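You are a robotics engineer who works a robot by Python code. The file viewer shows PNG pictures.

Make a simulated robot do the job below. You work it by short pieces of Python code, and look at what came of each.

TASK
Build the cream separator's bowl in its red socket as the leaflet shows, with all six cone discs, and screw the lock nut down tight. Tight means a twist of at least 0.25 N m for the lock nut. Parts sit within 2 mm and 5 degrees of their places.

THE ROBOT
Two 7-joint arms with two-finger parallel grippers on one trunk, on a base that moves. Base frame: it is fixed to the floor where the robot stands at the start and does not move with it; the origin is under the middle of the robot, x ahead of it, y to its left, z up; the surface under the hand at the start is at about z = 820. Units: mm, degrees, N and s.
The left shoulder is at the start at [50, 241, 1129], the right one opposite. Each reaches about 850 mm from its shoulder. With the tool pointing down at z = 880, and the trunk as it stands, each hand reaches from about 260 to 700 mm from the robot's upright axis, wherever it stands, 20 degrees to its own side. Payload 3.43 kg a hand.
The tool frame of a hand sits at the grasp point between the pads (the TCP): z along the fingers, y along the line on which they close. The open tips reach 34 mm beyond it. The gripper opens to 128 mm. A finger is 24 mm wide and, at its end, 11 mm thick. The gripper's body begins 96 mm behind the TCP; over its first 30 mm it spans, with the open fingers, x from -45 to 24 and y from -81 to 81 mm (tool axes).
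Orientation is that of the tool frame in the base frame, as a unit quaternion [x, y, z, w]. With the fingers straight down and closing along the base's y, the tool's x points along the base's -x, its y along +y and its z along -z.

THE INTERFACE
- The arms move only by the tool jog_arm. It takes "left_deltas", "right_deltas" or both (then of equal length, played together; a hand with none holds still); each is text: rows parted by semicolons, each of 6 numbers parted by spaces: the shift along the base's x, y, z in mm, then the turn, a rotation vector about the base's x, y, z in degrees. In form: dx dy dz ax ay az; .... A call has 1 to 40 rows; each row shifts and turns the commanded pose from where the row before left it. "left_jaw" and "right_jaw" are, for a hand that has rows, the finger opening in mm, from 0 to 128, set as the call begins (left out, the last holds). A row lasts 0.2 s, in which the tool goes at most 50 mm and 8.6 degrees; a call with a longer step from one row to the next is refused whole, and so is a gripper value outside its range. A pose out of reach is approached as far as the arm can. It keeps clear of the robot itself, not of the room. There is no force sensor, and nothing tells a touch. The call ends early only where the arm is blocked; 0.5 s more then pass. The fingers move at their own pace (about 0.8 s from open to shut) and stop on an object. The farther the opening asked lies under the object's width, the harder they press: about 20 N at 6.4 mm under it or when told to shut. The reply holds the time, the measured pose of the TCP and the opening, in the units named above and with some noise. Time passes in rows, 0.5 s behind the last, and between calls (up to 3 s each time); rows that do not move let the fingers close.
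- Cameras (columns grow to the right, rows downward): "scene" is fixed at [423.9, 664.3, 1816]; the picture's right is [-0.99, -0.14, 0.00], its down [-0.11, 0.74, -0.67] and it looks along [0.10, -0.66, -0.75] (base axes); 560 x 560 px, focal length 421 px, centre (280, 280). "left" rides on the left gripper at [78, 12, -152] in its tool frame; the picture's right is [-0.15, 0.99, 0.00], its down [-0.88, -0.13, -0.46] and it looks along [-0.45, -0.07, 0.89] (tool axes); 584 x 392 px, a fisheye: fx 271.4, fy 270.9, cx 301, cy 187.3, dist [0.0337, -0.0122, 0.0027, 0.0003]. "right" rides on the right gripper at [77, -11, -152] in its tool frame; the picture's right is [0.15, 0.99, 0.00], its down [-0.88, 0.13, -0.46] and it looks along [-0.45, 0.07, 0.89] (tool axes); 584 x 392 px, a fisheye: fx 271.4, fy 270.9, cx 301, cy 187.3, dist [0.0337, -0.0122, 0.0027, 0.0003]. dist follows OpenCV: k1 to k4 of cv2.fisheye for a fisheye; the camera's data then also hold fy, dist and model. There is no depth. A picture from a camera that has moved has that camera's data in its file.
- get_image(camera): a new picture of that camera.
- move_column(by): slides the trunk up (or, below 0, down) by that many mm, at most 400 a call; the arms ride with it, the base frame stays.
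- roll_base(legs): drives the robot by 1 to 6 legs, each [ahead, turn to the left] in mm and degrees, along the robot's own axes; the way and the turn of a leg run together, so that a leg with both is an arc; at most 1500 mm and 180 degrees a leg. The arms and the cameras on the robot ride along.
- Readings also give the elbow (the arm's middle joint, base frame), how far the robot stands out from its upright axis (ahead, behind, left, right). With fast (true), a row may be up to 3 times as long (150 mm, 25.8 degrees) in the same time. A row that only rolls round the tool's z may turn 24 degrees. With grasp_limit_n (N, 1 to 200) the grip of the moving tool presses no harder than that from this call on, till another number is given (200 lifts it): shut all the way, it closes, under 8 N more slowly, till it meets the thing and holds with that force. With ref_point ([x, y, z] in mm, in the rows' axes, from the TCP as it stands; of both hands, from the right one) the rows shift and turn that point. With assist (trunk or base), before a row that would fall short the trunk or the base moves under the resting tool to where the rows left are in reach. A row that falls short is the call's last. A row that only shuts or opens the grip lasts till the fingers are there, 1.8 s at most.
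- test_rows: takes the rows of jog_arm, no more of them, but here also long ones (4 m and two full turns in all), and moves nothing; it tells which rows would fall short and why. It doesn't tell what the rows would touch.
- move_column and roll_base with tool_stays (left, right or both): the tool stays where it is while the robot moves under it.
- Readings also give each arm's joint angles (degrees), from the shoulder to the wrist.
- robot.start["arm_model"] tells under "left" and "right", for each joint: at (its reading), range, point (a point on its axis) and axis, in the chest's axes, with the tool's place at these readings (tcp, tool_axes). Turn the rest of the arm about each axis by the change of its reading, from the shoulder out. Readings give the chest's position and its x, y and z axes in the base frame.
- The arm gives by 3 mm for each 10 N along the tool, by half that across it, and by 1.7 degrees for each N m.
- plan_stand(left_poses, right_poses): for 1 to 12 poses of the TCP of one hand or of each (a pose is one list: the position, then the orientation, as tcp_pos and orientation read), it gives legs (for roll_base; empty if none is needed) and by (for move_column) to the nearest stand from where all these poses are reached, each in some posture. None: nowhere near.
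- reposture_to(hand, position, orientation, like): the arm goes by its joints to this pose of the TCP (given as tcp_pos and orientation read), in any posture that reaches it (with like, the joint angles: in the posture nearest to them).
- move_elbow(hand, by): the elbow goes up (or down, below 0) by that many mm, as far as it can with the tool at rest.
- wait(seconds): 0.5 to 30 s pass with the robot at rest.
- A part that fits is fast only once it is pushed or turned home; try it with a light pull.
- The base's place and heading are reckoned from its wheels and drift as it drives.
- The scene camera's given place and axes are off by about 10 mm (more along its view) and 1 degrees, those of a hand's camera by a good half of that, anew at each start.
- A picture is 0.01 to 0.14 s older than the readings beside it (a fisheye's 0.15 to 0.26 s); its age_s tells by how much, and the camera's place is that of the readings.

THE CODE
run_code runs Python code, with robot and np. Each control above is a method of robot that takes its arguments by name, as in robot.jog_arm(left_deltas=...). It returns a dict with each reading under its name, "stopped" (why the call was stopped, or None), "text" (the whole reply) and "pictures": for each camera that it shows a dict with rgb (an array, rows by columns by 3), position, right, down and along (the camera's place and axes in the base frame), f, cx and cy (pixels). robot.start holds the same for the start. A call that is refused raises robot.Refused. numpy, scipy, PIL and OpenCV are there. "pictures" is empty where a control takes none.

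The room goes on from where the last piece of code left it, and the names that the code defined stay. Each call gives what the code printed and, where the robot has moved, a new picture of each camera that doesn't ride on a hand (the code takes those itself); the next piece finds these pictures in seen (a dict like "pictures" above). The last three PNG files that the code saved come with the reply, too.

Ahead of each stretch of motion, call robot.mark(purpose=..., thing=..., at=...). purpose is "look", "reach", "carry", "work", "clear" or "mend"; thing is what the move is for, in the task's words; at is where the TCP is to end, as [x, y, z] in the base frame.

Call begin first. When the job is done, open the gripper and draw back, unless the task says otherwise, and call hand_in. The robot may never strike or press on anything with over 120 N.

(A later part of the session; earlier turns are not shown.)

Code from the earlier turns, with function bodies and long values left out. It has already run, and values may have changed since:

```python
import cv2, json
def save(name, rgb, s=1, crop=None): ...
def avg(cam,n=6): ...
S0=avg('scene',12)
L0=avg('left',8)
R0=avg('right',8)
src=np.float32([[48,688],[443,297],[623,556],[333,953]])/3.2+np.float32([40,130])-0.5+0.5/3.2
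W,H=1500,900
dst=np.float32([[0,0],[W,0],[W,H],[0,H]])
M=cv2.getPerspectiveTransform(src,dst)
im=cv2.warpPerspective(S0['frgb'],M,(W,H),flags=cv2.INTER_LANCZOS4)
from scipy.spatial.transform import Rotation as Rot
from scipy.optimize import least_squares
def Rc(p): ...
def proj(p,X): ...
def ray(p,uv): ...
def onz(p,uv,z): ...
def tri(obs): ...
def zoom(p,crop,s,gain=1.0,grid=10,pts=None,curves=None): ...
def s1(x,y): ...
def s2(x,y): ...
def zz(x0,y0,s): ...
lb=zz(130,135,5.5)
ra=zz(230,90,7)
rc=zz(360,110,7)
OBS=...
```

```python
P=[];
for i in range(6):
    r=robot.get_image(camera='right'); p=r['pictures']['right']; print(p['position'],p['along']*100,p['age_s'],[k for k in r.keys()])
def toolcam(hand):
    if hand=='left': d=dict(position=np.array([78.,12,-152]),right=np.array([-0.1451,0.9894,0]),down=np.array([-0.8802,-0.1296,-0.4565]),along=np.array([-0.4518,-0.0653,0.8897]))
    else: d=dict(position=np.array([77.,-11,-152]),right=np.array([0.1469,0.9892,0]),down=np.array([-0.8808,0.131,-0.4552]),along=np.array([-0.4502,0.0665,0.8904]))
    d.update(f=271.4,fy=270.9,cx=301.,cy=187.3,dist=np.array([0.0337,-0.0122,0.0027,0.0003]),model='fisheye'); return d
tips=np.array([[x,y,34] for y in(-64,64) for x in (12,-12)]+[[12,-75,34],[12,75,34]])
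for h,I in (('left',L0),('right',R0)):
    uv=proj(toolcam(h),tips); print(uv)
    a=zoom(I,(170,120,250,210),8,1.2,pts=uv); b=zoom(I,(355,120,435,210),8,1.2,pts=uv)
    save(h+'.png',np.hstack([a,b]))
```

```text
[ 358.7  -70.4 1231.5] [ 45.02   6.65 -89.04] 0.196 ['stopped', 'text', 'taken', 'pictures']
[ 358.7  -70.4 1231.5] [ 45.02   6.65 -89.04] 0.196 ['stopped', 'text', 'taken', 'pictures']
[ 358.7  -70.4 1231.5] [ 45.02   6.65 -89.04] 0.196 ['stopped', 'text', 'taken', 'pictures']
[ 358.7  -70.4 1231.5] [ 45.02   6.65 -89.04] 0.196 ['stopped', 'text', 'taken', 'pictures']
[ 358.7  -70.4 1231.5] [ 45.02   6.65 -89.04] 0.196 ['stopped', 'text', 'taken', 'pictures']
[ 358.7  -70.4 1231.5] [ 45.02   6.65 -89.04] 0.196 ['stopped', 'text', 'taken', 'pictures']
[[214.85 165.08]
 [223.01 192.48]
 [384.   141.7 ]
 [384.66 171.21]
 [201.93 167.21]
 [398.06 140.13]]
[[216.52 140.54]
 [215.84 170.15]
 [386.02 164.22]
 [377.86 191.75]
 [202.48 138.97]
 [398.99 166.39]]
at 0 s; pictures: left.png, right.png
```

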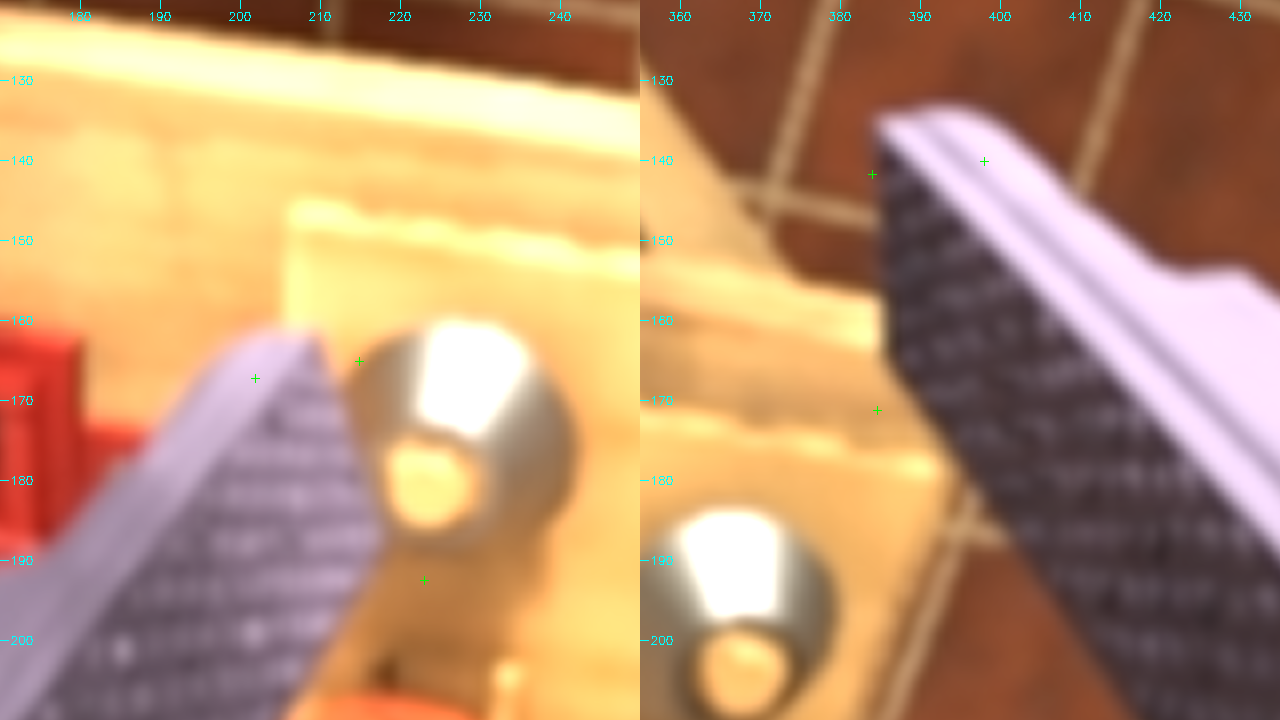

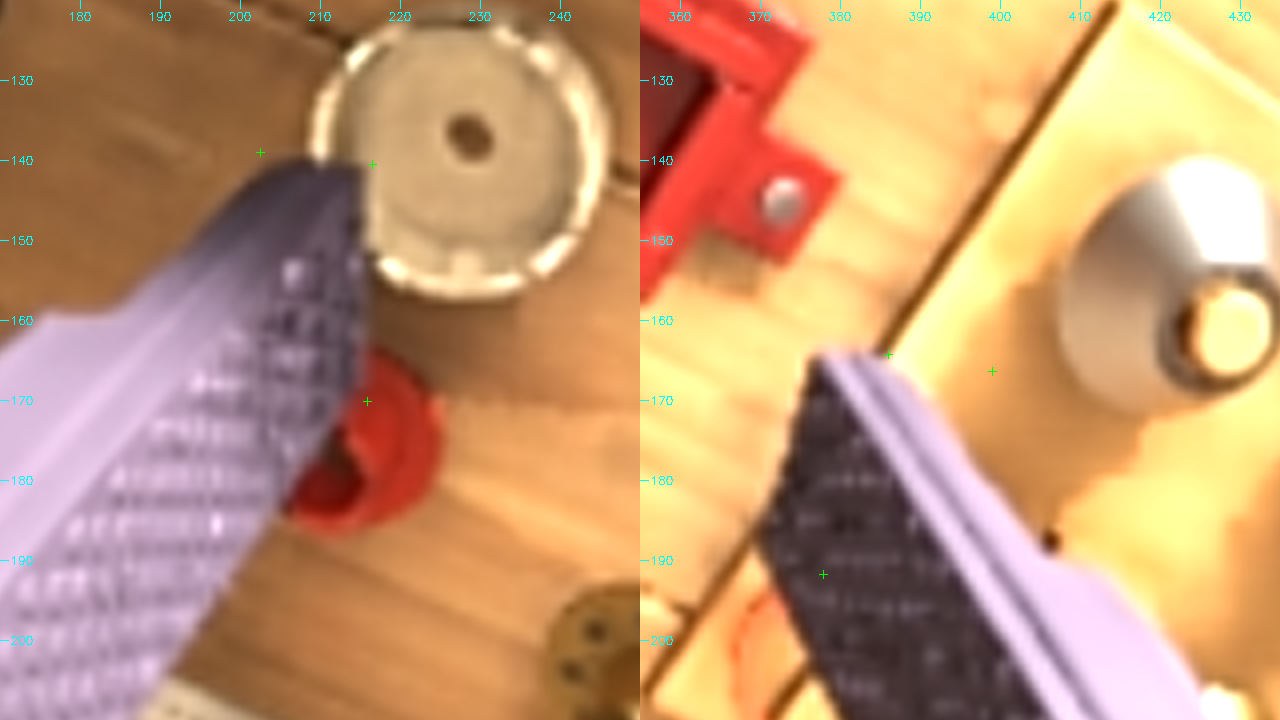

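```python
def fingerlines(gap,w=12):
    zs=np.linspace(34,-60,48); out=[]
    for y in(-gap/2,gap/2):
        for x in (w,-w): out.append(np.c_[np.full_like(zs,x),np.full_like(zs,y),zs])
    return out
for h,I in (('left',L0),('right',R0)):
    cs=[proj(toolcam(h),l) for l in fingerlines(128)]
    a=zoom(I,(90,120,230,290),5.5,1.0,curves=cs); b=zoom(I,(365,120,515,290),5.5,1.0,curves=cs)
    save(h+'.png',np.hstack([a,b]))
```

```text
at 0 s; pictures: left.png, right.png
```

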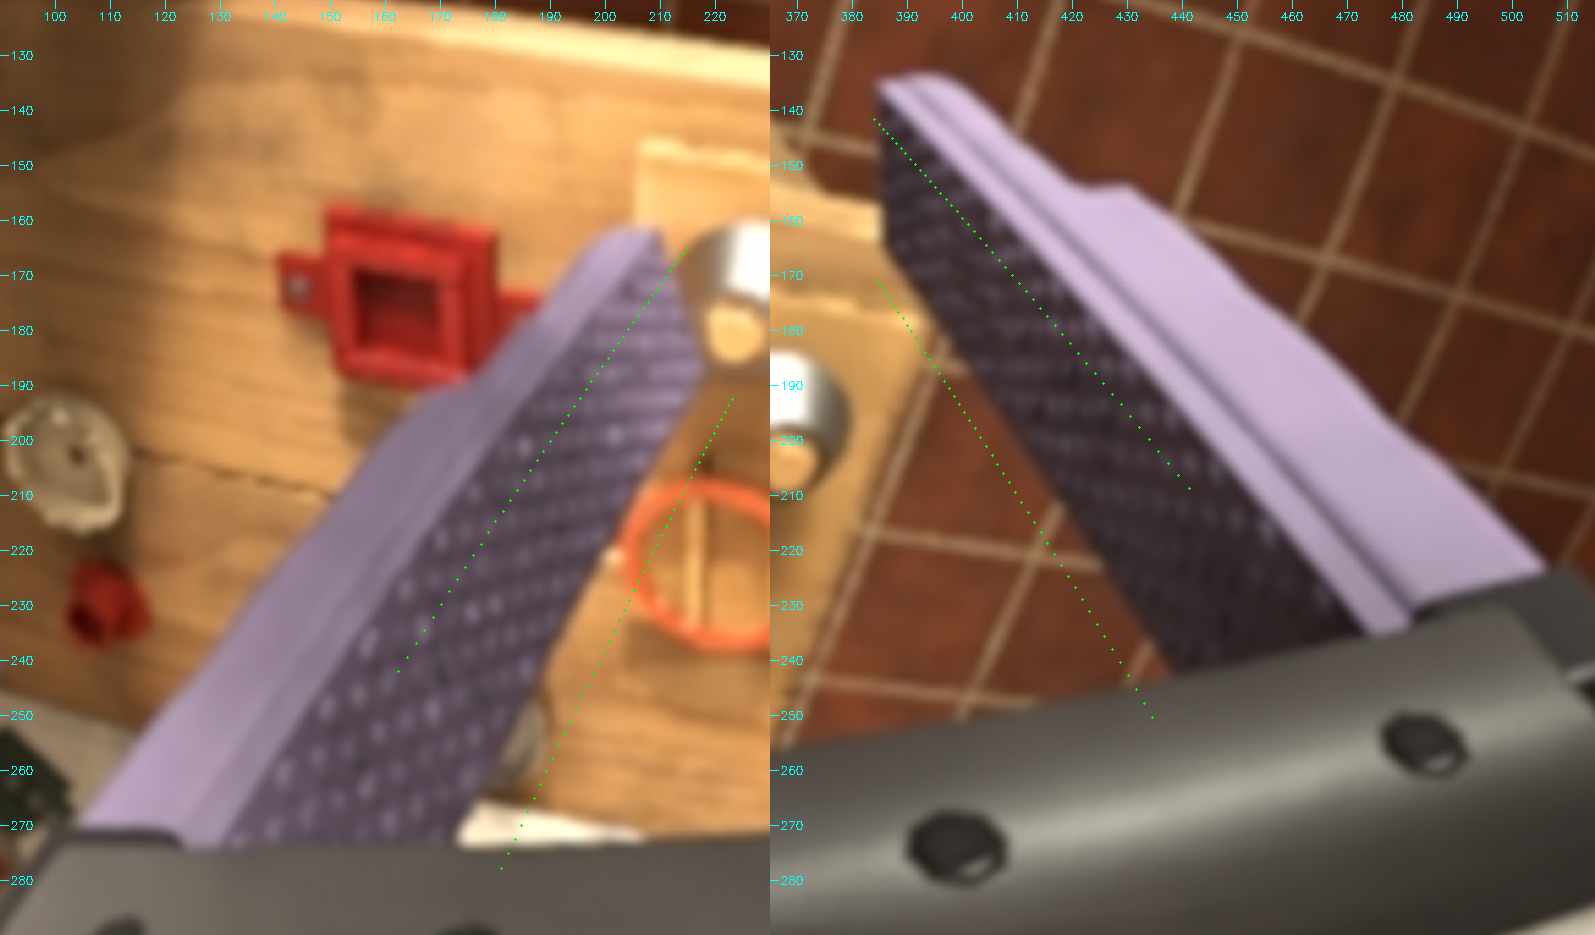

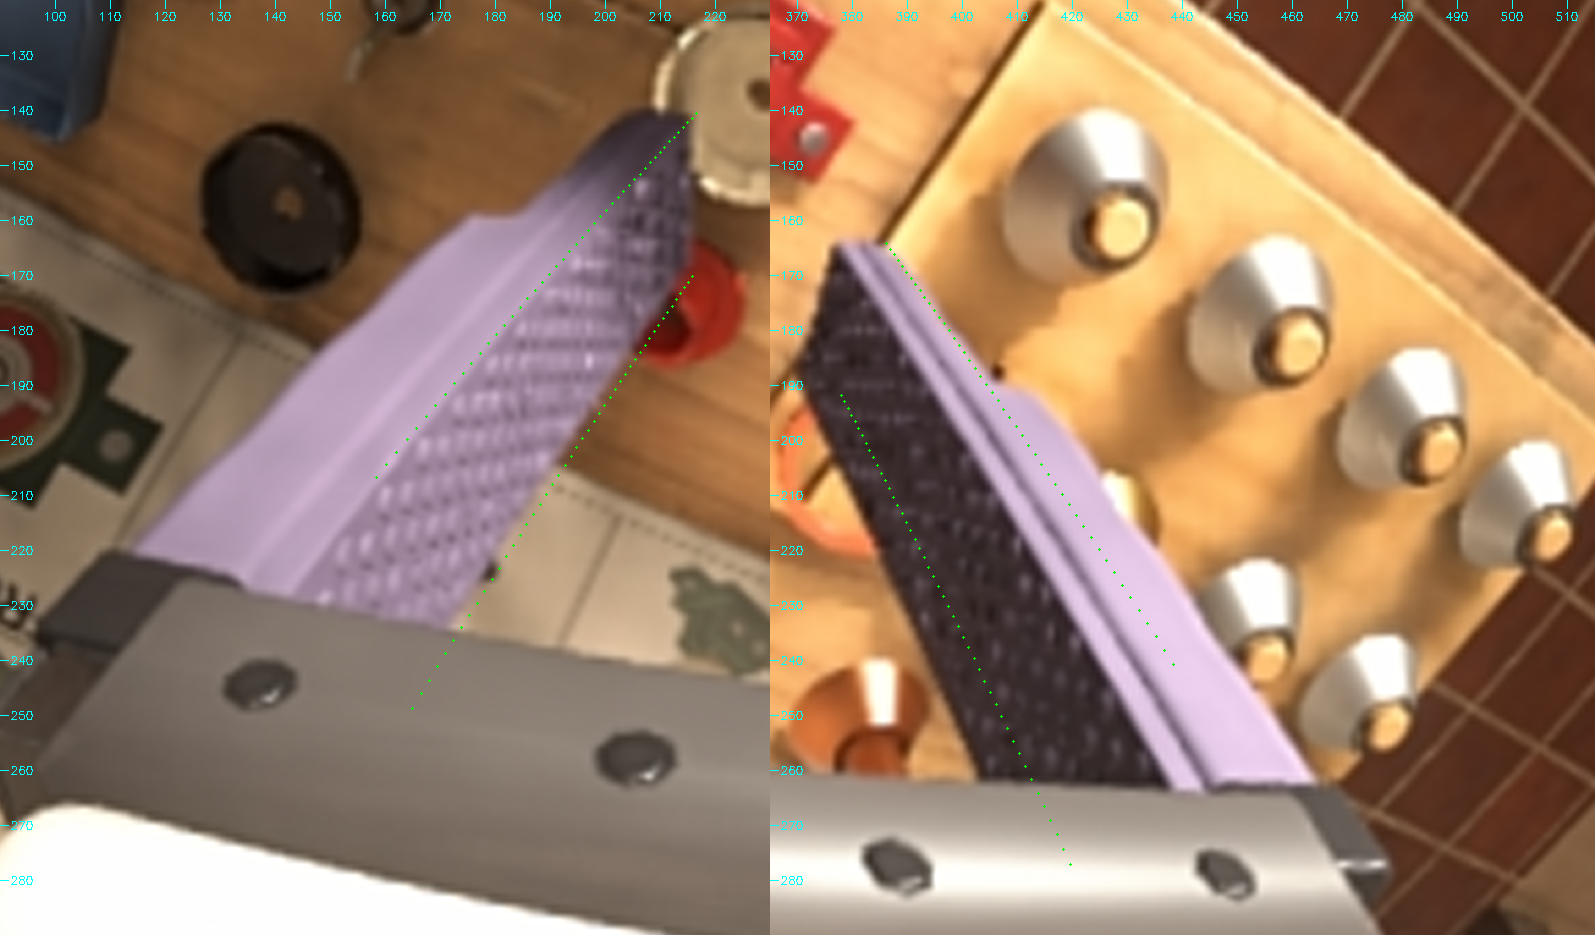

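```python
TC={h:toolcam(h) for h in('left','right')}
def pose_of(r,h): return np.array(r[h+'_tcp_pos'],float),Rot.from_quat(r[h+'_orientation']).as_matrix()
def mkview(p,cam,name,st=None):
    v=dict(p); v['cam']=cam; v['name']=name
    if cam!='scene':
        Rt=Rc(p)@Rc(TC[cam]).T; t=p['position']-Rt@TC[cam]['position']
        if st is not None: t,Rt=st
        v['t']=t; v['Rt']=Rt
    return v
def setR(d,R): d['right'],d['down'],d['along']=R[:,0],R[:,1],R[:,2]; return d
CAL={'left':np.zeros(6),'right':np.zeros(6),'scene':np.zeros(6),'scene0':np.zeros(6)}
def tcam(h,cal=None):
    c=(cal or CAL)[h]; d=dict(TC[h]); d['position']=TC[h]['position']+c[:3]
    return setR(d,Rot.from_rotvec(np.radians(c[3:])).as_matrix()@Rc(TC[h]))
def cam_of(v,cal=None,dv=None):
    cal=cal or CAL; d=dict(v)
    if v['cam']=='scene':
        c=cal[v.get('key','scene')]; d['position']=v['position']+c[:3]
        return setR(d,Rot.from_rotvec(np.radians(c[3:])).as_matrix()@Rc(v))
    tc=tcam(v['cam'],cal); t=v['t']; Rt=v['Rt']
    if dv is None: dv=v.get('dv')
    if dv is not None: t=t+dv[:3]; Rt=Rot.from_rotvec(np.radians(dv[3:])).as_matrix()@Rt
    d['position']=t+Rt@tc['position']; return setR(d,Rt@Rc(tc))
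print(mkview(L0,'left','L0')['t'],mkview(R0,'right','R0')['t'])
VS0=mkview(S0,'scene','S0'); VS0['key']='scene0'
VL0=mkview(L0,'left','L0',(np.array([369.,307.3,1120.]),pose_of(robot.start,'left')[1])); VR0=mkview(R0,'right','R0',(np.array([436.,-58.5,1080.4]),pose_of(robot.start,'right')[1]))
f1=zz(90,120,5.5); f2=lambda x,y: zz(365,120,5.5)(x-770,y)
FING={'left':dict(c={(-1,1):(209.75,162.1),(-1,-1):(218.1,187.3),(1,1):(384.1,135.0),(1,-1):(385.6,164.6)},
  e={(-1,1):f1(222,845),(-1,-1):f1(457,838),(1,1):f2(1372,632),(1,-1):f2(1175,680)},
  s=np.array([(221,585),(347,588),(799,548),(968,511)])/2-.25),
 'right':dict(c={(-1,1):(215.5,141.2),(-1,-1):(215.5,168.1),(1,1):(376.6,164.4),(1,-1):(369.4,186.9)},
  e={(-1,1):f1(290,596),(-1,-1):f1(447,627),(1,1):f2(1175,788),(1,-1):f2(980,778)},
  s=np.array([(275,489),(412,516),(777,555),(896,558)])/2-.25)}
def fing_res(cal,g):
    # g: w0,w1, screws x,z,y1,y2, gap offset, splay
    res=[]
    for h in('left','right'):
        tc=tcam(h,cal); F=FING[h]
        for (sy,sx),uv in F['c'].items():
            res+=list((proj(tc,[sx*g[0],sy*(64+g[6]),34])[0]-uv)/0.8)
        for (sy,sx),uv in F['e'].items():
            d=ray(tc,uv)[0]; t=(sy*(64+g[6]+g[7])-tc['position'][1])/d[1]; X=tc['position']+t*d
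            X[0]=sx*(g[0]+g[1]*(34-X[2])/100); res.append(np.linalg.norm(proj(tc,X)[0]-uv)*np.sign(proj(tc,X)[0][1]-uv[1])/1.0)
        Sx=np.array([[g[2],y,g[3]] for y in(-g[5],-g[4],g[4],g[5])])
        res+=list(((proj(tc,Sx)-F['s'])/0.7).ravel())
    res+=[(g[0]-11.5)/1,g[1]/2,g[6]/0.5,g[7]/0.5,(g[2]-24)/3,(g[3]+110)/15]
    return res
VM={id(S0):VS0,id(L0):VL0,id(R0):VR0}
OB0={k:[(VM[id(p)],uv) for p,uv in o] for k,o in OBS.items() if k not in('nut',)}
names=list(OB0); X0=np.array([tri([(cam_of(v),uv) for v,uv in OB0[k]])[0] for k in names])
def unpack(x): return {'left':x[0:6],'right':x[6:12],'scene0':x[12:18],'scene':x[12:18]},x[18:26],x[26:].reshape(-1,3)
def resid(x):
    cal,g,X=unpack(x); res=fing_res(cal,g)
    cams={v['name']:cam_of(v,cal) for v in (VS0,VL0,VR0)}
    for k,Xk in zip(names,X):
        for v,uv in OB0[k]: res+=list((proj(cams[v['name']],Xk)[0]-uv)/0.5)
    for h in('left','right'): res+=list(cal[h]/np.array([5,5,7,.6,.6,.6]))
    res+=list(cal['scene0']/np.array([10,12,12,1,1,1]))
    zs=[X[names.index(k)][2] for k in('A1','A2','A3','A4','B3','B4')]; res+=list((zs-np.mean(zs))/0.3)
    return np.array(res)
x0=np.r_[np.zeros(18),[12,0,24,-110,25,60,0,0],X0.ravel()]
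sol=least_squares(resid,x0,loss='soft_l1',f_scale=2); cal,g,X=unpack(sol.x)
print(cal,g); print(sol.fun[:46]); print(np.sqrt(np.mean(sol.fun**2)))
for k,Xk in zip(names,X): print(k,Xk)
CAL.update({k:v.copy() for k,v in cal.items()}); G=g.copy()
```

```text
[ 367.91  307.08 1120.4 ] [ 435.7   -59.43 1079.5 ]
{'left': array([-6.66,  0.41,  4.64, -0.22,  0.08,  0.25]), 'right': array([  4.21,   2.39, -10.82,  -0.31,  -0.17,  -0.1 ]), 'scene0': array([ 1.59, -4.9 , -1.52,  0.68, -0.33, -0.18]), 'scene': array([ 1.59, -4.9 , -1.52,  0.68, -0.33, -0.18])} [  11.08    0.32   23.11 -103.8    28.74   52.38    0.05   -0.04]
[ 0.37 -0.72 -0.09  0.62  0.42  1.49 -0.37 -0.   -0.83  0.26  0.56 -0.46  0.04 -0.3  -0.05  0.55 -0.04  0.08  0.15 -0.44  0.36  0.16 -0.41 -1.12 -0.16 -1.15
  0.23  1.02 -0.3   0.35  0.47 -0.29  0.08  0.61 -0.06  0.28  0.03 -0.24 -0.1  -0.64 -0.42  0.16  0.1  -0.09 -0.3   0.41]
0.5209217730193253
A1 [471.06 162.13 860.46]
A2 [499.37 242.28 860.5 ]
A3 [527.23 322.58 860.52]
A4 [555.58 403.21 860.55]
B2 [594.5  208.05 862.22]
B3 [621.43 289.87 860.52]
B4 [650.02 369.98 860.45]
bolt1 [441.98 -13.96 823.91]
bolt2 [472.67  73.62 822.05]
bc1 [416.23 134.41 824.19]
bc2 [528.94 460.79 826.74]
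spin [623.65 -15.18 913.24]
cup [ 494.8  -163.46  823.81]
rod [ 372.13 -242.33  934.52]
at 0 s; pictures: none, as the robot has not moved
```

```python
def circ(c,r,n=48):
    a=np.linspace(0,2*np.pi,n,endpoint=False); return np.c_[c[0]+r*np.cos(a),c[1]+r*np.sin(a),np.full(n,c[2])]
cS,cL,cR=[cam_of(v) for v in(VS0,VL0,VR0)]
def fitcirc(obs,x0,fix={}):
    # obs: list of (cam, pts on the circle); x0=[x,y,z,r]
    free=[i for i in range(4) if i not in fix]
    def full(x):
        f=np.array(x0,float); f[free]=x
        for i,v in fix.items(): f[i]=v
        return f
    def rs(x):
        f=full(x); out=[]
        for c,pts in obs:
            P=onz(c,pts,f[2]); out+=list(np.hypot(P[:,0]-f[0],P[:,1]-f[1])-f[3])
        return out
    s=least_squares(rs,np.array(x0,float)[free]); return full(s.x),np.sqrt(np.mean(s.fun**2))
A=lambda f,l: np.array([f(*p) for p in l])
# disc A2 rim
print('A2',fitcirc([(cS,A(s1,[(807,528),(891,605),(974,525),(830,583),(952,583),(830,472),(950,470)])),(cL,A(lb,[(702,262),(792,178),(879,265),(730,200),(855,205)])),(cR,A(rc,[(566,505),(680,369),(748,440),(610,570),(600,415)]))],[499,242,835,28]))
print('A2top',fitcirc([(cS,A(s1,[(845,497),(890,544),(934,497),(890,456)])),(cR,A(rc,[(650,515),(710,459),(748,500),(690,563)]))],[499,242,855,14]))
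print('ring',fitcirc([(cS,A(s1,[(657,190),(755,101),(852,190),(755,278),(686,126),(824,252)])),(cL,A(lb,[(402,470),(485,395),(596,492),(515,570),(565,425),(435,540)])),(cR,A(ra,[(953,790),(985,733),(1000,890),(1070,918)]))],[560,130,840,31]))
print('brass',fitcirc([(cS,A(s1,[(560,405),(640,476),(722,400),(585,455),(700,455)])),(cL,A(lb,[(672,515),(755,441),(830,518),(700,465),(810,468)]))],[594,208,835,28]))
sb=zz(215,290,16); sc=zz(150,350,13)
print('dish',fitcirc([(cS,A(sb,[(280,510),(725,500),(510,328),(500,695),(345,385),(670,385)])),(cR,A(ra,[(380,900),(690,905),(535,783),(480,1035),(600,1028),(420,825),(650,825)]))],[623,-15,845,38]))
print('distr',fitcirc([(cS,A(sc,[(607,365),(890,335),(740,482),(650,455),(850,435),(830,245)])),(cL,A(lb,[(622,690),(690,640),(755,695)])),(cR,A(rc,[(60,990),(160,910),(238,960)]))],[680,170,820,28]))
print(onz(cS,sc(293,772),880),onz(cS,sc(293,772),870))
print('hood',fitcirc([(cS,A(sc,[(335,1100),(220,1060),(470,1045),(535,950)]))],[720,280,820,34],{2:820}))
print('hoodtop',fitcirc([(cS,A(sc,[(168,775),(290,880),(412,770),(295,665)]))],[720,280,880,20],{2:880}))
print('nut',fitcirc([(cS,A(s2,[(986,315),(1061,315),(1024,286)])),(cR,A(zz(120,0,8),[(240,75),(300,150),(395,45),(370,115)]))],[290,-290,830,17]))
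print(tri([(cS,sc(712,215)),])if 0 else '', [onz(cS,sc(712,215),z) for z in(860,870,880)])
print('socket',[onz(cR,ra(*p),838) for p in[(812,203),(945,276),(873,397),(741,330)]])
print('socket outer',[onz(cR,ra(*p),838) for p in[(800,152),(1000,260),(880,452),(690,345)]])
```

```text
A2 (array([500.16, 242.14, 836.09,  28.89]), np.float64(0.5834777760987193))
A2top (array([500.57, 242.53, 857.81,  15.13]), np.float64(0.37660423290622874))
ring (array([568.87, 121.75, 840.92,  37.27]), np.float64(0.9338423051581093))
brass (array([593.74, 209.53, 837.84,  28.47]), np.float64(1.0761756766961585))
dish (array([625.61, -13.92, 840.5 ,  39.77]), np.float64(0.6537503213908178))
distr (array([695.52, 158.26, 816.53,  28.14]), np.float64(0.6827968176050943))
[[738.89 281.96 880.  ]] [[742.24 277.92 870.  ]]
hood (array([737.96, 283.48, 820.  ,  34.36]), np.float64(0.024951521329534564))
hoodtop (array([739.44, 281.93, 880.  ,  21.08]), np.float64(0.7169772190546083))
nut (array([ 291.48, -294.97,  828.45,   17.23]), np.float64(0.15645950006884382))
 [array([[699.15, 151.78, 860.  ]]), array([[696.29, 157.1 , 870.  ]]), array([[693.42, 162.42, 880.  ]])]
socket [array([[434.91,  16.31, 838.  ]]), array([[445.9 ,  49.43, 838.  ]]), array([[476.67,  39.56, 838.  ]]), array([[466.13,   6.52, 838.  ]])]
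socket outer [array([[424.19,  11.42, 838.  ]]), array([[439.97,  61.05, 838.  ]]), array([[489.46,  44.22, 838.  ]]), array([[471.43,  -4.09, 838.  ]])]
at 0 s; pictures: none, as the robot has not moved
```

```python
TH=np.arctan2(555.58-471.06,403.21-162.13); print('table yaw',-np.degrees(TH))
nn=np.array([np.cos(TH),-np.sin(TH),0]); ee=np.array([np.sin(TH),np.cos(TH),0])
ne=lambda X:(np.round(np.ravel(X)@nn),np.round(np.ravel(X)@ee))
for nm,c,uv,z in [('legR',cL,(153,84),0),('legL',cL,(332,107),0),('wheelR',cL,(150,56),100),('wheelL',cL,(225,35),100),('wheelL s',cS,(398,505),100),('wheelR s',cS,(381,400),100),('cornerR',cS,(395,242),820),('cornerL',cS,(260,527),820),('leafBL',cS,(144,428),825),('leafBR',cS,(234.7,303.7),825)]:
    X=onz(c,uv,z); print(nm,X,ne(X))
AM=robot.start['arm_model']
def fk(h,q):
    m=AM[h]; R=np.eye(3); t=np.zeros(3); pts=[]
    for i in range(7):
        p=np.array(m['point'][i]); a=np.array(m['axis'][i]); pts.append(R@p+t)
        Ri=Rot.from_rotvec(a/np.linalg.norm(a)*np.radians(q[i]-m['at'][i])).as_matrix()
        t=R@(p-Ri@p)+t; R=R@Ri
    return R@np.array(m['tcp'])+t,R@np.array(m['tool_axes']).T,np.array(pts)
def ik(h,pos,R,q0,chest):
    cp,cR_=chest; pl=cR_.T@(np.asarray(pos,float)-cp); Rl=cR_.T@R; rg=np.array(AM[h]['range']); q0=np.clip(q0,rg[:,0]+.1,rg[:,1]-.1)
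    def f(q):
        p,Rr,_=fk(h,q); return np.r_[p-pl,np.degrees(Rot.from_matrix(Rr@Rl.T).as_rotvec())*3,0.01*(q-q0)]
    s=least_squares(f,q0,bounds=(rg[:,0],rg[:,1])); return s.x,np.linalg.norm(s.fun[:6])
Rz=lambda a:Rot.from_euler('z',a,degrees=True).as_matrix()
DOWN=np.diag([-1.,1,-1])
def Rdown(yaw): return Rz(yaw)@DOWN
def chest_after(d,a,dz=0):
    ar=np.radians(a); p=np.array([d*np.sin(ar)/ar,d*(1-np.cos(ar))/ar,1129+dz]) if a else np.array([d,0,1129.+dz]); return p,Rz(a)
W=dict(base=(625,-14,900),sockhi=(457,29,1000),sock=(457,29,880),ring=(569,122,872),distr=(695,159,890),hood=(739,282,890),hoodhi=(739,282,980),A1=(471,162,867),A4=(556,403,867),B4=(650,370,867))
for d,a in [(65,-19.3),(80,-10),(100,0)]:
    ch=chest_after(d,a); print(d,a)
    for k,p in W.items():
        q,e=ik('left',p,Rdown(-19.3),np.array(AM['left']['at']),ch); print('  ',k,q.round(0),round(e,1))
    for k,p in dict(nut=(291,-295,856),sock=(457,29,940)).items():
        q,e=ik('right',p,Rdown(-19.3),np.array(AM['right']['at']),ch); print('  R',k,q.round(0),round(e,1))
qd=Rot.from_matrix(Rdown(-19.3)).as_quat().tolist()
r=robot.plan_stand(left_poses=[list(map(float,p))+qd for p in W.values()],right_poses=[[291.,-295,856]+qd,[457.,29,940]+qd]); print(r['text'])
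```

```text
table yaw -19.320105850553283
legR [[ 261.13 -409.75    0.  ]] (np.float64(382.0), np.float64(-300.0))
legL [[544.66 434.75   0.  ]] (np.float64(370.0), np.float64(590.0))
wheelR [[ 134.16 -333.47  100.  ]] (np.float64(237.0), np.float64(-270.0))
wheelL [[140.73  30.38 100.  ]] (np.float64(123.0), np.float64(75.0))
wheelL s [[ 64.52 208.17 100.  ]] (np.float64(-8.0), np.float64(218.0))
wheelR s [[ 120.32 -198.46  100.  ]] (np.float64(179.0), np.float64(-147.0))
cornerR [[ 193.23 -420.88  820.  ]] (np.float64(322.0), np.float64(-333.0))
cornerL [[500.55 479.44 820.  ]] (np.float64(314.0), np.float64(618.0))
leafBL [[810.73 314.23 825.  ]] (np.float64(661.0), np.float64(565.0))
leafBR [[675.09 -83.93 825.  ]] (np.float64(665.0), np.float64(144.0))
65 -19.3
   base [-66. 147.  56.  89. 111. -67.  47.] 16.3
   sockhi [-32. 147.  44. 121. 130. -65.  59.] 0.0
   sock [-51. 147.  43. 125. 107. -54.  73.] 0.0
   ring [-48. 136.  30. 109. 112. -56.  42.] 0.0
   distr [-59. 140.  34.  76. 124. -66.  16.] 0.0
   hood [-64. 133.  33.  57. 127. -71.  -5.] 0.0
   hoodhi [-55. 135.  34.  54. 127. -82.  -6.] 0.0
   A1 [-37. 120.  23. 132.  97. -61.  56.] 0.0
   A4 [-38.  77.  43. 101.  81. -95.   3.] 0.0
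   B4 [-43. 112.  19.  81. 111. -69.  -2.] 0.0
  R nut [  75.   55.  -83.  136.  -99.   92. -100.] 0.0
  R sock [ 91. -17. -82.  73. -91.  97. -90.] 0.0
80 -10
   base [-66. 147.  59.  98. 107. -56.  47.] 61.9
   sockhi [-65. 147.  82. 115. 112. -87.  71.] 0.0
   sock [-66. 147.  62. 122. 100. -64.  72.] 13.4
   ring [-57. 147.  40. 103. 114. -57.  41.] 0.0
   distr [-66. 147.  47.  74. 119. -66.  19.] 12.2
   hood [-66. 147.  31.  56. 135. -67.  -6.] 8.4
   hoodhi [-65. 147.  46.  45. 125. -85.  -6.] 0.0
   A1 [-47. 137.  32. 127. 103. -54.  55.] 0.0
   A4 [-32. 107.  15.  99. 102. -70.   5.] 0.0
   B4 [-56. 127.  29.  77. 119. -65.  -3.] 0.0
  R nut [ 70.  71. -80. 144. -98.  91. -98.] 9.0
  R sock [ 90.  -5. -81.  88. -91.  99. -78.] 0.0
100 0
   base [-66. 147.  61. 106. 104. -45.  47.] 112.8
   sockhi [-66. 147.  85. 119. 111. -77.  65.] 40.4
   sock [-66. 147.  63. 125.  99. -55.  66.] 54.9
   ring [-66. 147.  56. 105. 105. -60.  43.] 26.9
   distr [-66. 147.  53.  86. 112. -55.  24.] 57.0
   hood [-66. 147.  44.  69. 121. -58.   3.] 43.9
   hoodhi [-66. 147.  59.  61. 115. -76.   3.] 33.7
   A1 [-56. 147.  46. 122. 104. -56.  54.] 0.0
   A4 [-49. 125.  27.  96. 112. -62.   4.] 0.0
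   B4 [-64. 141.  37.  72. 123. -65.  -4.] 0.0
  R nut [  64.   90.  -76.  144.  -89.   86. -107.] 42.2
  R sock [ 88.   8. -79. 103. -90. 100. -66.] 0.0
legs: [[0.0, 26.6], [167.7, 0.0], [0.0, -41.6]]
by: 100.0
at 0 s; pictures: scene
```

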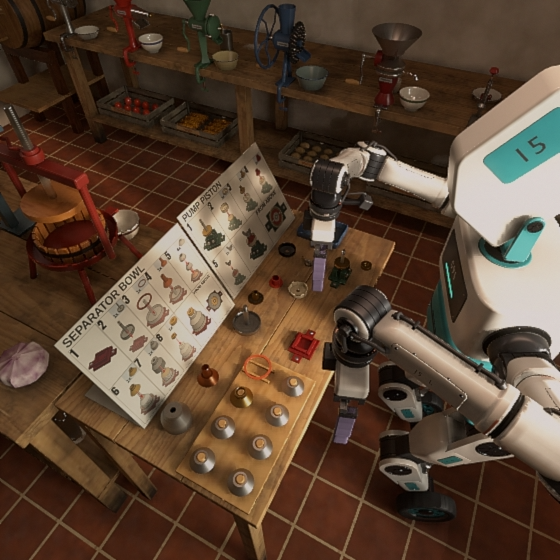

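```python
def ikm(h,pos,R,q0,chest,wm=1.0):
    cp,cR_=chest; pl=cR_.T@(np.asarray(pos,float)-cp); Rl=cR_.T@R; rg=np.array(AM[h]['range']); q0=np.clip(q0,rg[:,0]+.1,rg[:,1]-.1)
    def f(q):
        p,Rr,_=fk(h,q); m=np.minimum(q-rg[:,0],rg[:,1]-q)
        return np.r_[p-pl,np.degrees(Rot.from_matrix(Rr@Rl.T).as_rotvec())*3,0.003*(q-q0),wm*0.03*np.maximum(0,30-m)]
    s=least_squares(f,q0,bounds=(rg[:,0],rg[:,1])); q=s.x; m=np.minimum(q-rg[:,0],rg[:,1]-q)
    return q,np.linalg.norm(s.fun[:6]),m.min(),cR_@fk(h,q)[2][3]+cp
for d,a,dz in [(65,-19.3,0),(65,-19.3,-80),(70,-24,0)]:
    ch=chest_after(d,a,dz); print(d,a,dz)
    for k,p in W.items():
        o=''
        for q0 in (np.array(AM['left']['at']),np.array([90,30,-80,90,-80,100,60.]),np.array([90,30,80,90,80,-100,60.]),np.array([90,30,-80,90,100,-100,60.])):
            q,e,m,el=ikm('left',p,Rdown(-19.3),q0,ch)
            if e<1: o+=f' | {q.round(0).astype(int).tolist()} m{m:.0f} ez{el[2]:.0f}'
            else: o+=' | --'
        print('  ',k,o)
```

```text
65 -19.3 0
   base  | -- | [96, 33, -99, 83, -84, 86, -131] m29 ez1156 | [93, 34, -94, 83, 93, -88, 49] m27 ez1143 | [97, 33, -99, 83, 96, -86, 49] m29 ez1157
   sockhi  | [-45, 139, 60, 121, 120, -77, 67] m8 ez1296 | [121, 45, -104, 121, -67, 87, -107] m23 ez1245 | [118, 46, -101, 121, 112, -89, 73] m23 ez1235 | [122, 45, -105, 121, 114, -86, 72] m23 ez1249
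   sock  | [-55, 144, 48, 125, 104, -59, 74] m3 ez1266 | [93, 47, -97, 125, -90, 85, -102] m19 ez1140 | [90, 47, -93, 125, 88, -88, 78] m19 ez1128 | [93, 47, -97, 125, 90, -85, 78] m19 ez1140
   ring  | [-51, 133, 34, 109, 109, -60, 44] m14 ez1253 | [92, 61, -96, 109, -91, 85, -132] m30 ez1132 | [84, 61, -87, 109, 87, -89, 48] m26 ez1114 | [92, 61, -96, 109, 89, -85, 48] m30 ez1132
   distr  | [-60, 139, 35, 76, 123, -66, 17] m6 ez1237 | [94, 52, -98, 76, -86, 87, -156] m16 ez1143 | [90, 52, -90, 76, 90, -90, 24] m25 ez1129 | [96, 51, -100, 76, 95, -86, 24] m29 ez1147
   hood  | [-62, 135, 27, 57, 132, -69, -6] m4 ez1220 | -- | [88, 56, -87, 57, 88, -91, 1] m24 ez1123 | [96, 56, -102, 57, 97, -86, 1] m29 ez1145
   hoodhi  | [-55, 135, 33, 54, 127, -82, -6] m11 ez1245 | -- | [113, 52, -115, 54, 105, -92, -1] m23 ez1199 | [114, 52, -118, 54, 107, -91, -1] m24 ez1204
   A1  | [-38, 119, 24, 132, 96, -62, 56] m12 ez1242 | [90, 76, -96, 132, -94, 86, -123] m12 ez1127 | [70, 75, -74, 132, 84, -91, 56] m12 ez1101 | [90, 76, -96, 132, 86, -86, 57] m12 ez1127
   A4  | [-39, 78, 43, 101, 81, -95, 3] m20 ez1079 | -- | [-38, 78, 43, 101, 81, -95, 3] m20 ez1078 | [83, 98, -89, 101, 90, -84, 3] m31 ez1132
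   B4  | [-39, 118, 9, 81, 119, -63, -4] m27 ez1230 | -- | [61, 78, -60, 81, 84, -91, 1] m24 ez1099 | [88, 79, -92, 81, 90, -86, 2] m29 ez1126
65 -19.3 -80
   base  | -- | [112, 31, -109, 80, -70, 87, -134] m28 ez1146 | [109, 32, -104, 80, 107, -89, 47] m26 ez1135 | [113, 31, -110, 80, 110, -86, 46] m29 ez1149
   sockhi  | [-40, 139, 67, 114, 128, -88, 64] m8 ez1233 | [140, 41, -113, 114, -52, 88, -116] m27 ez1233 | [138, 42, -110, 114, 127, -90, 65] m25 ez1226 | [141, 41, -113, 114, 129, -88, 64] m27 ez1235
   sock  | [-47, 140, 56, 124, 115, -70, 69] m7 ez1208 | [112, 46, -101, 124, -75, 86, -105] m20 ez1130 | [109, 47, -97, 124, 104, -88, 76] m20 ez1120 | [113, 46, -102, 124, 106, -86, 75] m20 ez1133
   ring  | [-44, 129, 42, 108, 114, -73, 42] m18 ez1186 | [116, 59, -112, 108, -77, 87, -134] m28 ez1121 | [110, 60, -104, 108, 101, -90, 47] m25 ez1105 | [117, 58, -113, 108, 103, -86, 46] m29 ez1123
   distr  | [-54, 138, 41, 74, 122, -78, 17] m9 ez1179 | [111, 49, -109, 74, -76, 90, -158] m14 ez1119 | [111, 49, -110, 74, 104, -90, 22] m25 ez1119 | [115, 48, -117, 74, 108, -87, 21] m28 ez1134
   hood  | [-56, 135, 33, 55, 127, -81, -6] m10 ez1163 | -- | [110, 53, -112, 55, 103, -92, 0] m23 ez1111 | [113, 52, -118, 55, 107, -90, -1] m25 ez1119
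   hoodhi  | [-51, 139, 35, 45, 128, -93, -9] m8 ez1188 | -- | [121, 47, -119, 45, 109, -100, -5] m15 ez1156 | [121, 46, -121, 45, 110, -100, -5] m15 ez1158
   A1  | [-25, 117, 29, 131, 109, -74, 51] m13 ez1177 | [126, 73, -117, 131, -78, 89, -125] m13 ez1103 | [-32, 113, 36, 131, 107, -79, 53] m13 ez1154 | [126, 73, -118, 131, 102, -89, 55] m13 ez1103
   A4  | [-40, 81, 56, 100, 86, -107, 3] m8 ez1019 | -- | [-39, 81, 55, 100, 86, -107, 3] m8 ez1018 | [35, 104, -36, 100, 101, -88, 2] m27 ez1111
   B4  | [-31, 112, 20, 80, 111, -80, -2] m35 ez1146 | -- | [106, 78, -100, 80, 92, -96, 1] m19 ez1069 | [121, 77, -118, 80, 96, -93, 1] m22 ez1084
70 -24 0
   base  | [-60, 147, 46, 90, 117, -66, 46] m0 ez1250 | [97, 42, -99, 90, -85, 86, -128] m29 ez1157 | [94, 42, -94, 90, 93, -89, 52] m26 ez1143 | [97, 42, -99, 90, 96, -86, 52] m29 ez1157
   sockhi  | [-41, 132, 58, 127, 119, -79, 71] m15 ez1286 | [126, 52, -107, 127, -66, 87, -105] m17 ez1244 | [122, 53, -103, 127, 113, -89, 76] m17 ez1232 | [127, 52, -109, 127, 114, -86, 75] m17 ez1248
   sock  | [-51, 137, 43, 131, 101, -59, 78] m10 ez1265 | [94, 55, -97, 131, -91, 85, -100] m13 ez1140 | [89, 55, -92, 131, 88, -88, 80] m13 ez1125 | [94, 55, -97, 131, 89, -85, 80] m13 ez1140
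   ring  | [-44, 125, 28, 115, 105, -61, 46] m22 ez1249 | [92, 70, -97, 115, -91, 86, -130] m29 ez1131 | [79, 70, -82, 115, 86, -90, 49] m25 ez1109 | [92, 70, -96, 115, 89, -86, 50] m29 ez1131
   distr  | [-53, 132, 29, 83, 120, -65, 19] m13 ez1243 | [96, 61, -99, 83, -87, 87, -154] m18 ez1143 | [89, 61, -89, 83, 89, -90, 26] m25 ez1126 | [97, 61, -101, 83, 94, -86, 26] m29 ez1147
   hood  | [-53, 127, 20, 65, 128, -68, -4] m13 ez1229 | -- | [86, 66, -84, 65, 87, -91, 3] m24 ez1120 | [98, 66, -103, 65, 95, -86, 3] m29 ez1145
   hoodhi  | [-46, 126, 28, 62, 123, -82, -3] m20 ez1248 | -- | [117, 63, -117, 62, 102, -93, 2] m22 ez1194 | [118, 62, -119, 62, 103, -93, 2] m22 ez1196
   A1  | [-26, 106, 14, 137, 91, -70, 57] m7 ez1203 | [87, 85, -93, 137, -95, 86, -123] m7 ez1125 | [42, 83, -47, 137, 84, -91, 56] m7 ez1101 | [86, 85, -92, 137, 85, -86, 57] m7 ez1125
   A4  | [16, 118, -48, 104, 113, -57, -4] m29 ez1260 | -- | [-43, 67, 55, 104, 76, -102, -1] m13 ez1043 | [85, 107, -91, 104, 90, -84, 2] m31 ez1136
   B4  | [-23, 96, 12, 85, 96, -80, 1] m35 ez1153 | -- | [22, 86, -23, 85, 87, -89, 1] m26 ez1111 | [83, 88, -88, 85, 90, -85, 1] m30 ez1127
at 0 s; pictures: none, as the robot has not moved
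```

```python
W2=dict(W); W2['basehi']=(625,-14,980)
for d,a,dz in [(70,-26,0),(70,-30,0),(90,-26,0),(90,-30,0),(60,-26,-40),(70,-26,-60)]:
    ch=chest_after(d,a,dz); o=f'{d} {a} {dz}: '
    for k,p in W2.items():
        q,e,m,el=ikm('left',p,Rdown(-19.3),np.array([-45,130,35,100,115,-70,40.]),ch); o+=f'{k}:{m:.0f}{"!" if e>1 else ""} '
    print(o)
    for k,p in dict(nut=(291,-295,856),sock=(457,29,940),sockhi=(457,29,990)).items():
        q,e,m,el=ikm('right',p,Rdown(-19.3),np.array(AM['right']['at']),ch); print('     R',k,q.round(0),round(e,1),round(m),el.round(0))
r=robot.test_rows(left_deltas="88 -278 -200 0 0 -19"); print(r['text'])
r=robot.test_rows(left_deltas="200 -185 -240 0 0 -19"); print(r['text'])
```

```text
70 -26 0: base:3 sockhi:16 sock:11 ring:25 distr:16 hood:16 hoodhi:24 A1:6 A4:28 B4:27 basehi:4 
     R nut [  88.   46.  -96.  131.  -96.   85. -101.] 0.0 13 [ 122. -542. 1118.]
     R sock [100. -23. -90.  70. -81.  88. -94.] 6.9 0 [ 314. -249. 1175.]
     R sockhi [109. -23. -90.  67. -71.  88. -96.] 7.2 0 [ 304. -244. 1220.]
70 -30 0: base:9 sockhi:12 sock:8 ring:24 distr:23 hood:25 hoodhi:30 A1:3 A4:25 B4:19 basehi:11 
     R nut [  88.   40.  -96.  127.  -96.   85. -103.] 0.0 17 [ 114. -536. 1118.]
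     R sock [100. -23. -90.  72. -81.  83. -95.] 21.7 0 [ 296. -268. 1176.]
     R sockhi [110. -23. -90.  70. -70.  83. -98.] 21.6 0 [ 285. -261. 1224.]
90 -26 0: base:5 sockhi:12 sock:8 ring:23 distr:19 hood:22 hoodhi:29 A1:2 A4:26 B4:22 basehi:6 
     R nut [ 88.  47. -96. 135. -97.  85. -99.] 0.0 9 [ 134. -550. 1118.]
     R sock [100. -23. -90.  73. -80.  88. -91.] 4.4 0 [ 333. -253. 1178.]
     R sockhi [110. -23. -90.  71. -70.  88. -93.] 4.3 0 [ 321. -247. 1226.]
90 -30 0: base:11 sockhi:8 sock:4 ring:20 distr:27 hood:30 hoodhi:30 A1:0! A4:23 B4:16 basehi:13 
     R nut [  88.   42.  -96.  131.  -96.   85. -100.] 0.0 13 [ 125. -545. 1118.]
     R sock [101. -23. -90.  76. -80.  83. -92.] 19.3 0 [ 315. -272. 1180.]
     R sockhi [111. -23. -90.  73. -69.  83. -95.] 18.7 0 [ 302. -265. 1230.]
60 -26 -40: base:3 sockhi:18 sock:14 ring:27 distr:18 hood:18 hoodhi:21 A1:8 A4:28 B4:22 basehi:3 
     R nut [  97.   45.  -97.  129.  -87.   86. -103.] 0.0 15 [ 116. -538. 1114.]
     R sock [107. -23. -90.  66. -73.  88. -97.] 8.8 0 [ 297. -243. 1169.]
     R sockhi [ 115.  -23.  -90.   63.  -65.   89. -100.] 9.9 0 [ 284. -237. 1208.]
70 -26 -60: base:4 sockhi:18 sock:12 ring:28 distr:20 hood:22 hoodhi:22 A1:6 A4:27 B4:17 basehi:4 
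     R nut [ 101.   46.  -97.  131.  -83.   86. -102.] 0.0 13 [ 119. -541. 1112.]
     R sock [111. -23. -90.  67. -69.  88. -97.] 7.4 0 [ 301. -243. 1168.]
     R sockhi [ 119.  -23.  -90.   63.  -61.   90. -100.] 8.7 0 [ 286. -235. 1205.]
left hand would fall short: row 1 (row 1: joint 1, 2 at its end (1 is at the shoulder); short by 118.0 mm and 7.0 degrees; the last pose is in reach with the trunk moved by -150.0 mm; with assist the robot looks for a place from which the rows are in reach)
left hand would fall short: row 1 (row 1: joint 1, 2 at its end (1 is at the shoulder); short by 113.0 mm and 6.0 degrees; another posture of the arm reaches the last pose; with assist the robot looks for a place from which the rows are in reach)
at 0 s; pictures: scene
```

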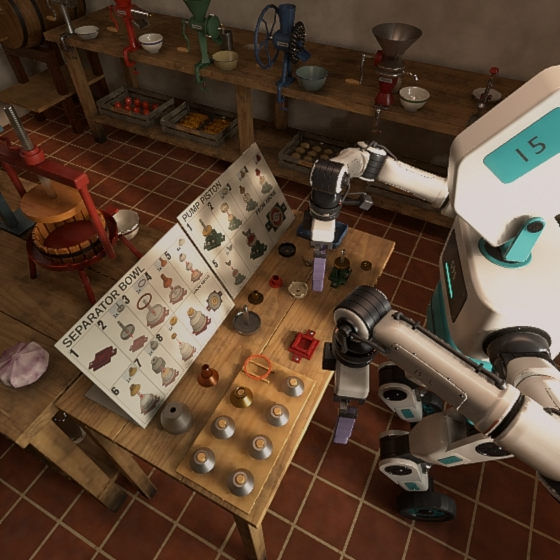

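```python
def rel(p,R,ch):
    cp,cr=ch; cp=np.array([cp[0],cp[1],cp[2]-1129]); return (cr.T@(np.array(p,float)-cp)).round(1).tolist()+Rot.from_matrix(cr.T@R).as_quat().tolist()
for d,a in [(70,-16),(80,-18)]:
    ch=chest_after(d,a); print(d,a)
    for k,p in W2.items():
        r=robot.plan_stand(left_poses=[rel(p,Rdown(-19.3),ch)]); print('  ',k,r.get('legs'),r.get('by'))
    for k,p in dict(nut=(291,-295,856),sock=(457,29,940)).items():
        r=robot.plan_stand(right_poses=[rel(p,Rdown(-19.3),ch)]); print('  R',k,r.get('legs'),r.get('by'))
```

```text
70 -16
   base [] 0.0
   sockhi [] 0.0
   sock [] 0.0
   ring [] 0.0
   distr [[75.0, 0.0]] 0.0
   hood [[0.0, 45.0], [106.1, 0.0], [0.0, -45.0]] 0.0
   hoodhi [[0.0, 45.0], [106.1, 0.0], [0.0, -45.0]] 0.0
   A1 [] 0.0
   A4 [] 0.0
   B4 [] 0.0
   basehi [[75.0, 0.0]] 0.0
  R nut [] 0.0
  R sock [[75.0, 0.0]] 0.0
80 -18
   base [] 0.0
   sockhi [] 0.0
   sock [] 0.0
   ring [] 0.0
   distr [] 0.0
   hood [[75.0, 0.0]] 0.0
   hoodhi [[75.0, 0.0]] 0.0
   A1 [] 0.0
   A4 [] 0.0
   B4 [] 0.0
   basehi [] 0.0
  R nut [] 0.0
  R sock [[0.0, -90.0], [-75.0, 0.0], [0.0, 90.0]] 0.0
at 0 s; pictures: scene
```

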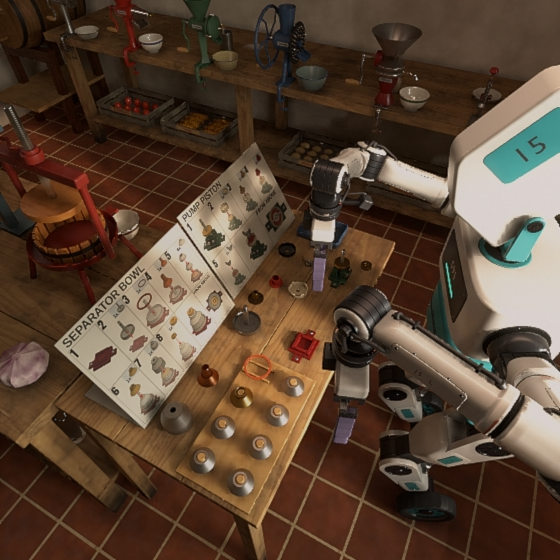

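```python
def rowto(h,pose,st=None):
    st=st or robot.start; t,R=pose_of(st,h); d=np.array(pose[:3])-t; rv=np.degrees((Rot.from_quat(pose[3:])*Rot.from_matrix(R).inv()).as_rotvec())
    return ' '.join(f'{v:.2f}' for v in np.r_[d,rv])
for d,a in [(70,-16),(80,-18),(100,-14),(110,-12)]:
    ch=chest_after(d,a); print(d,a)
    for k,p in dict(hood=(739,282,890),hoodhi=(739,282,960)).items():
        print('  ',k,robot.test_rows(left_deltas=rowto('left',rel(p,Rdown(-19.3),ch)))['text'][:220])
    for k,p in dict(nut=(291,-295,856),sock=(457,29,940)).items():
        print('  R',k,robot.test_rows(right_deltas=rowto('right',rel(p,Rdown(-19.3),ch)))['text'][:220])
```

```text
70 -16
   hood every row is in reach
   hoodhi every row is in reach
  R nut every row is in reach
  R sock every row is in reach
80 -18
   hood every row is in reach
   hoodhi every row is in reach
  R nut every row is in reach
  R sock every row is in reach
100 -14
   hood every row is in reach
   hoodhi every row is in reach
  R nut right hand would fall short: row 1 (row 1: joint 4 at its end (1 is at the shoulder); short by 35.0 mm and 1.0 degrees; the last pose is in reach with the trunk moved by 100.0 mm; with assist the robot looks for a place 
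  R sock every row is in reach
110 -12
   hood every row is in reach
   hoodhi every row is in reach
  R nut right hand would fall short: row 1 (row 1: joint 4 at its end (1 is at the shoulder); short by 65.0 mm and 1.0 degrees; the last pose is in reach with the trunk moved by 100.0 mm; with assist the robot looks for a place 
  R sock every row is in reach
at 0 s; pictures: scene
```

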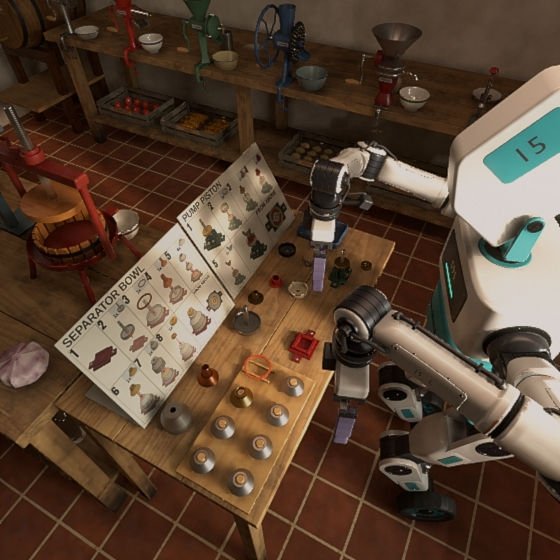

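```python
ST=robot.start; LOG=[]
def show(r,keys=('time_s','stopped','left_tcp_pos','left_orientation','left_finger_gap','left_joint angles','right_tcp_pos','right_orientation','right_finger_gap','right_joint angles','chest position')):
    for k in keys: print(k,r.get(k))
def upd(r):
    global ST
    ST=r; LOG.append({k:v for k,v in r.items() if k!='pictures'}); return r
VIEWS={'S0':VS0,'L0':VL0,'R0':VR0}
def snap(cam,name,n=4):
    v=mkview(avg(cam,n),cam,name)
    if cam!='scene': v['rd']=pose_of(ST,cam); v['gap']=ST[cam+'_finger_gap']
    VIEWS[name]=v; return v
robot.mark(purpose='reach',thing='bowl base (drive to the stand for the job)',at=[517,175,1120])
r=upd(robot.roll_base(legs=[[75,-17]])); print(r['text'])
L1=snap('left','L1',6); R1=snap('right','R1',6); S1=snap('scene','S1',6)
print(L1['t'],R1['t'])
save('l.png',L1['rgb'],2); save('r.png',R1['rgb'],2)
```

```text
time_s: 1.7
left_tcp_pos: [517.1, 177.4, 1120.6]
left_orientation: [0.145, 0.989, 0.0, 0.0]
left_finger_gap: 127.9
left_joint angles: [-14.2, 130.7, 35.7, 106.3, 132.2, -92.4, 35.4]
left_elbow: [325.3, 402.1, 1330.2]
right_tcp_pos: [475.4, -194.0, 1080.1]
right_orientation: [0.146, 0.989, 0.0, 0.0]
right_finger_gap: 127.9
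right_joint angles: [101.0, 17.6, -69.7, 88.0, -79.5, 113.6, -105.5]
right_elbow: [315.0, -415.8, 1194.1]
trunk travel left (down, up): [-300.0, 101.0]
robot x, y, heading: [74.5, -15.8, -16.8]
stands out: [482.0, 280.0, 543.0, 384.0]
chest position: [73.9, -12.7, 1129.1]
chest axes: [[0.958, -0.2869, -0.0001], [0.2869, 0.958, 0.0002], [0.0001, -0.0002, 1.0]]
[ 516.19  177.26 1119.67] [ 474.71 -195.06 1079.09]
at 2 s; pictures: scene, l.png, r.png
```

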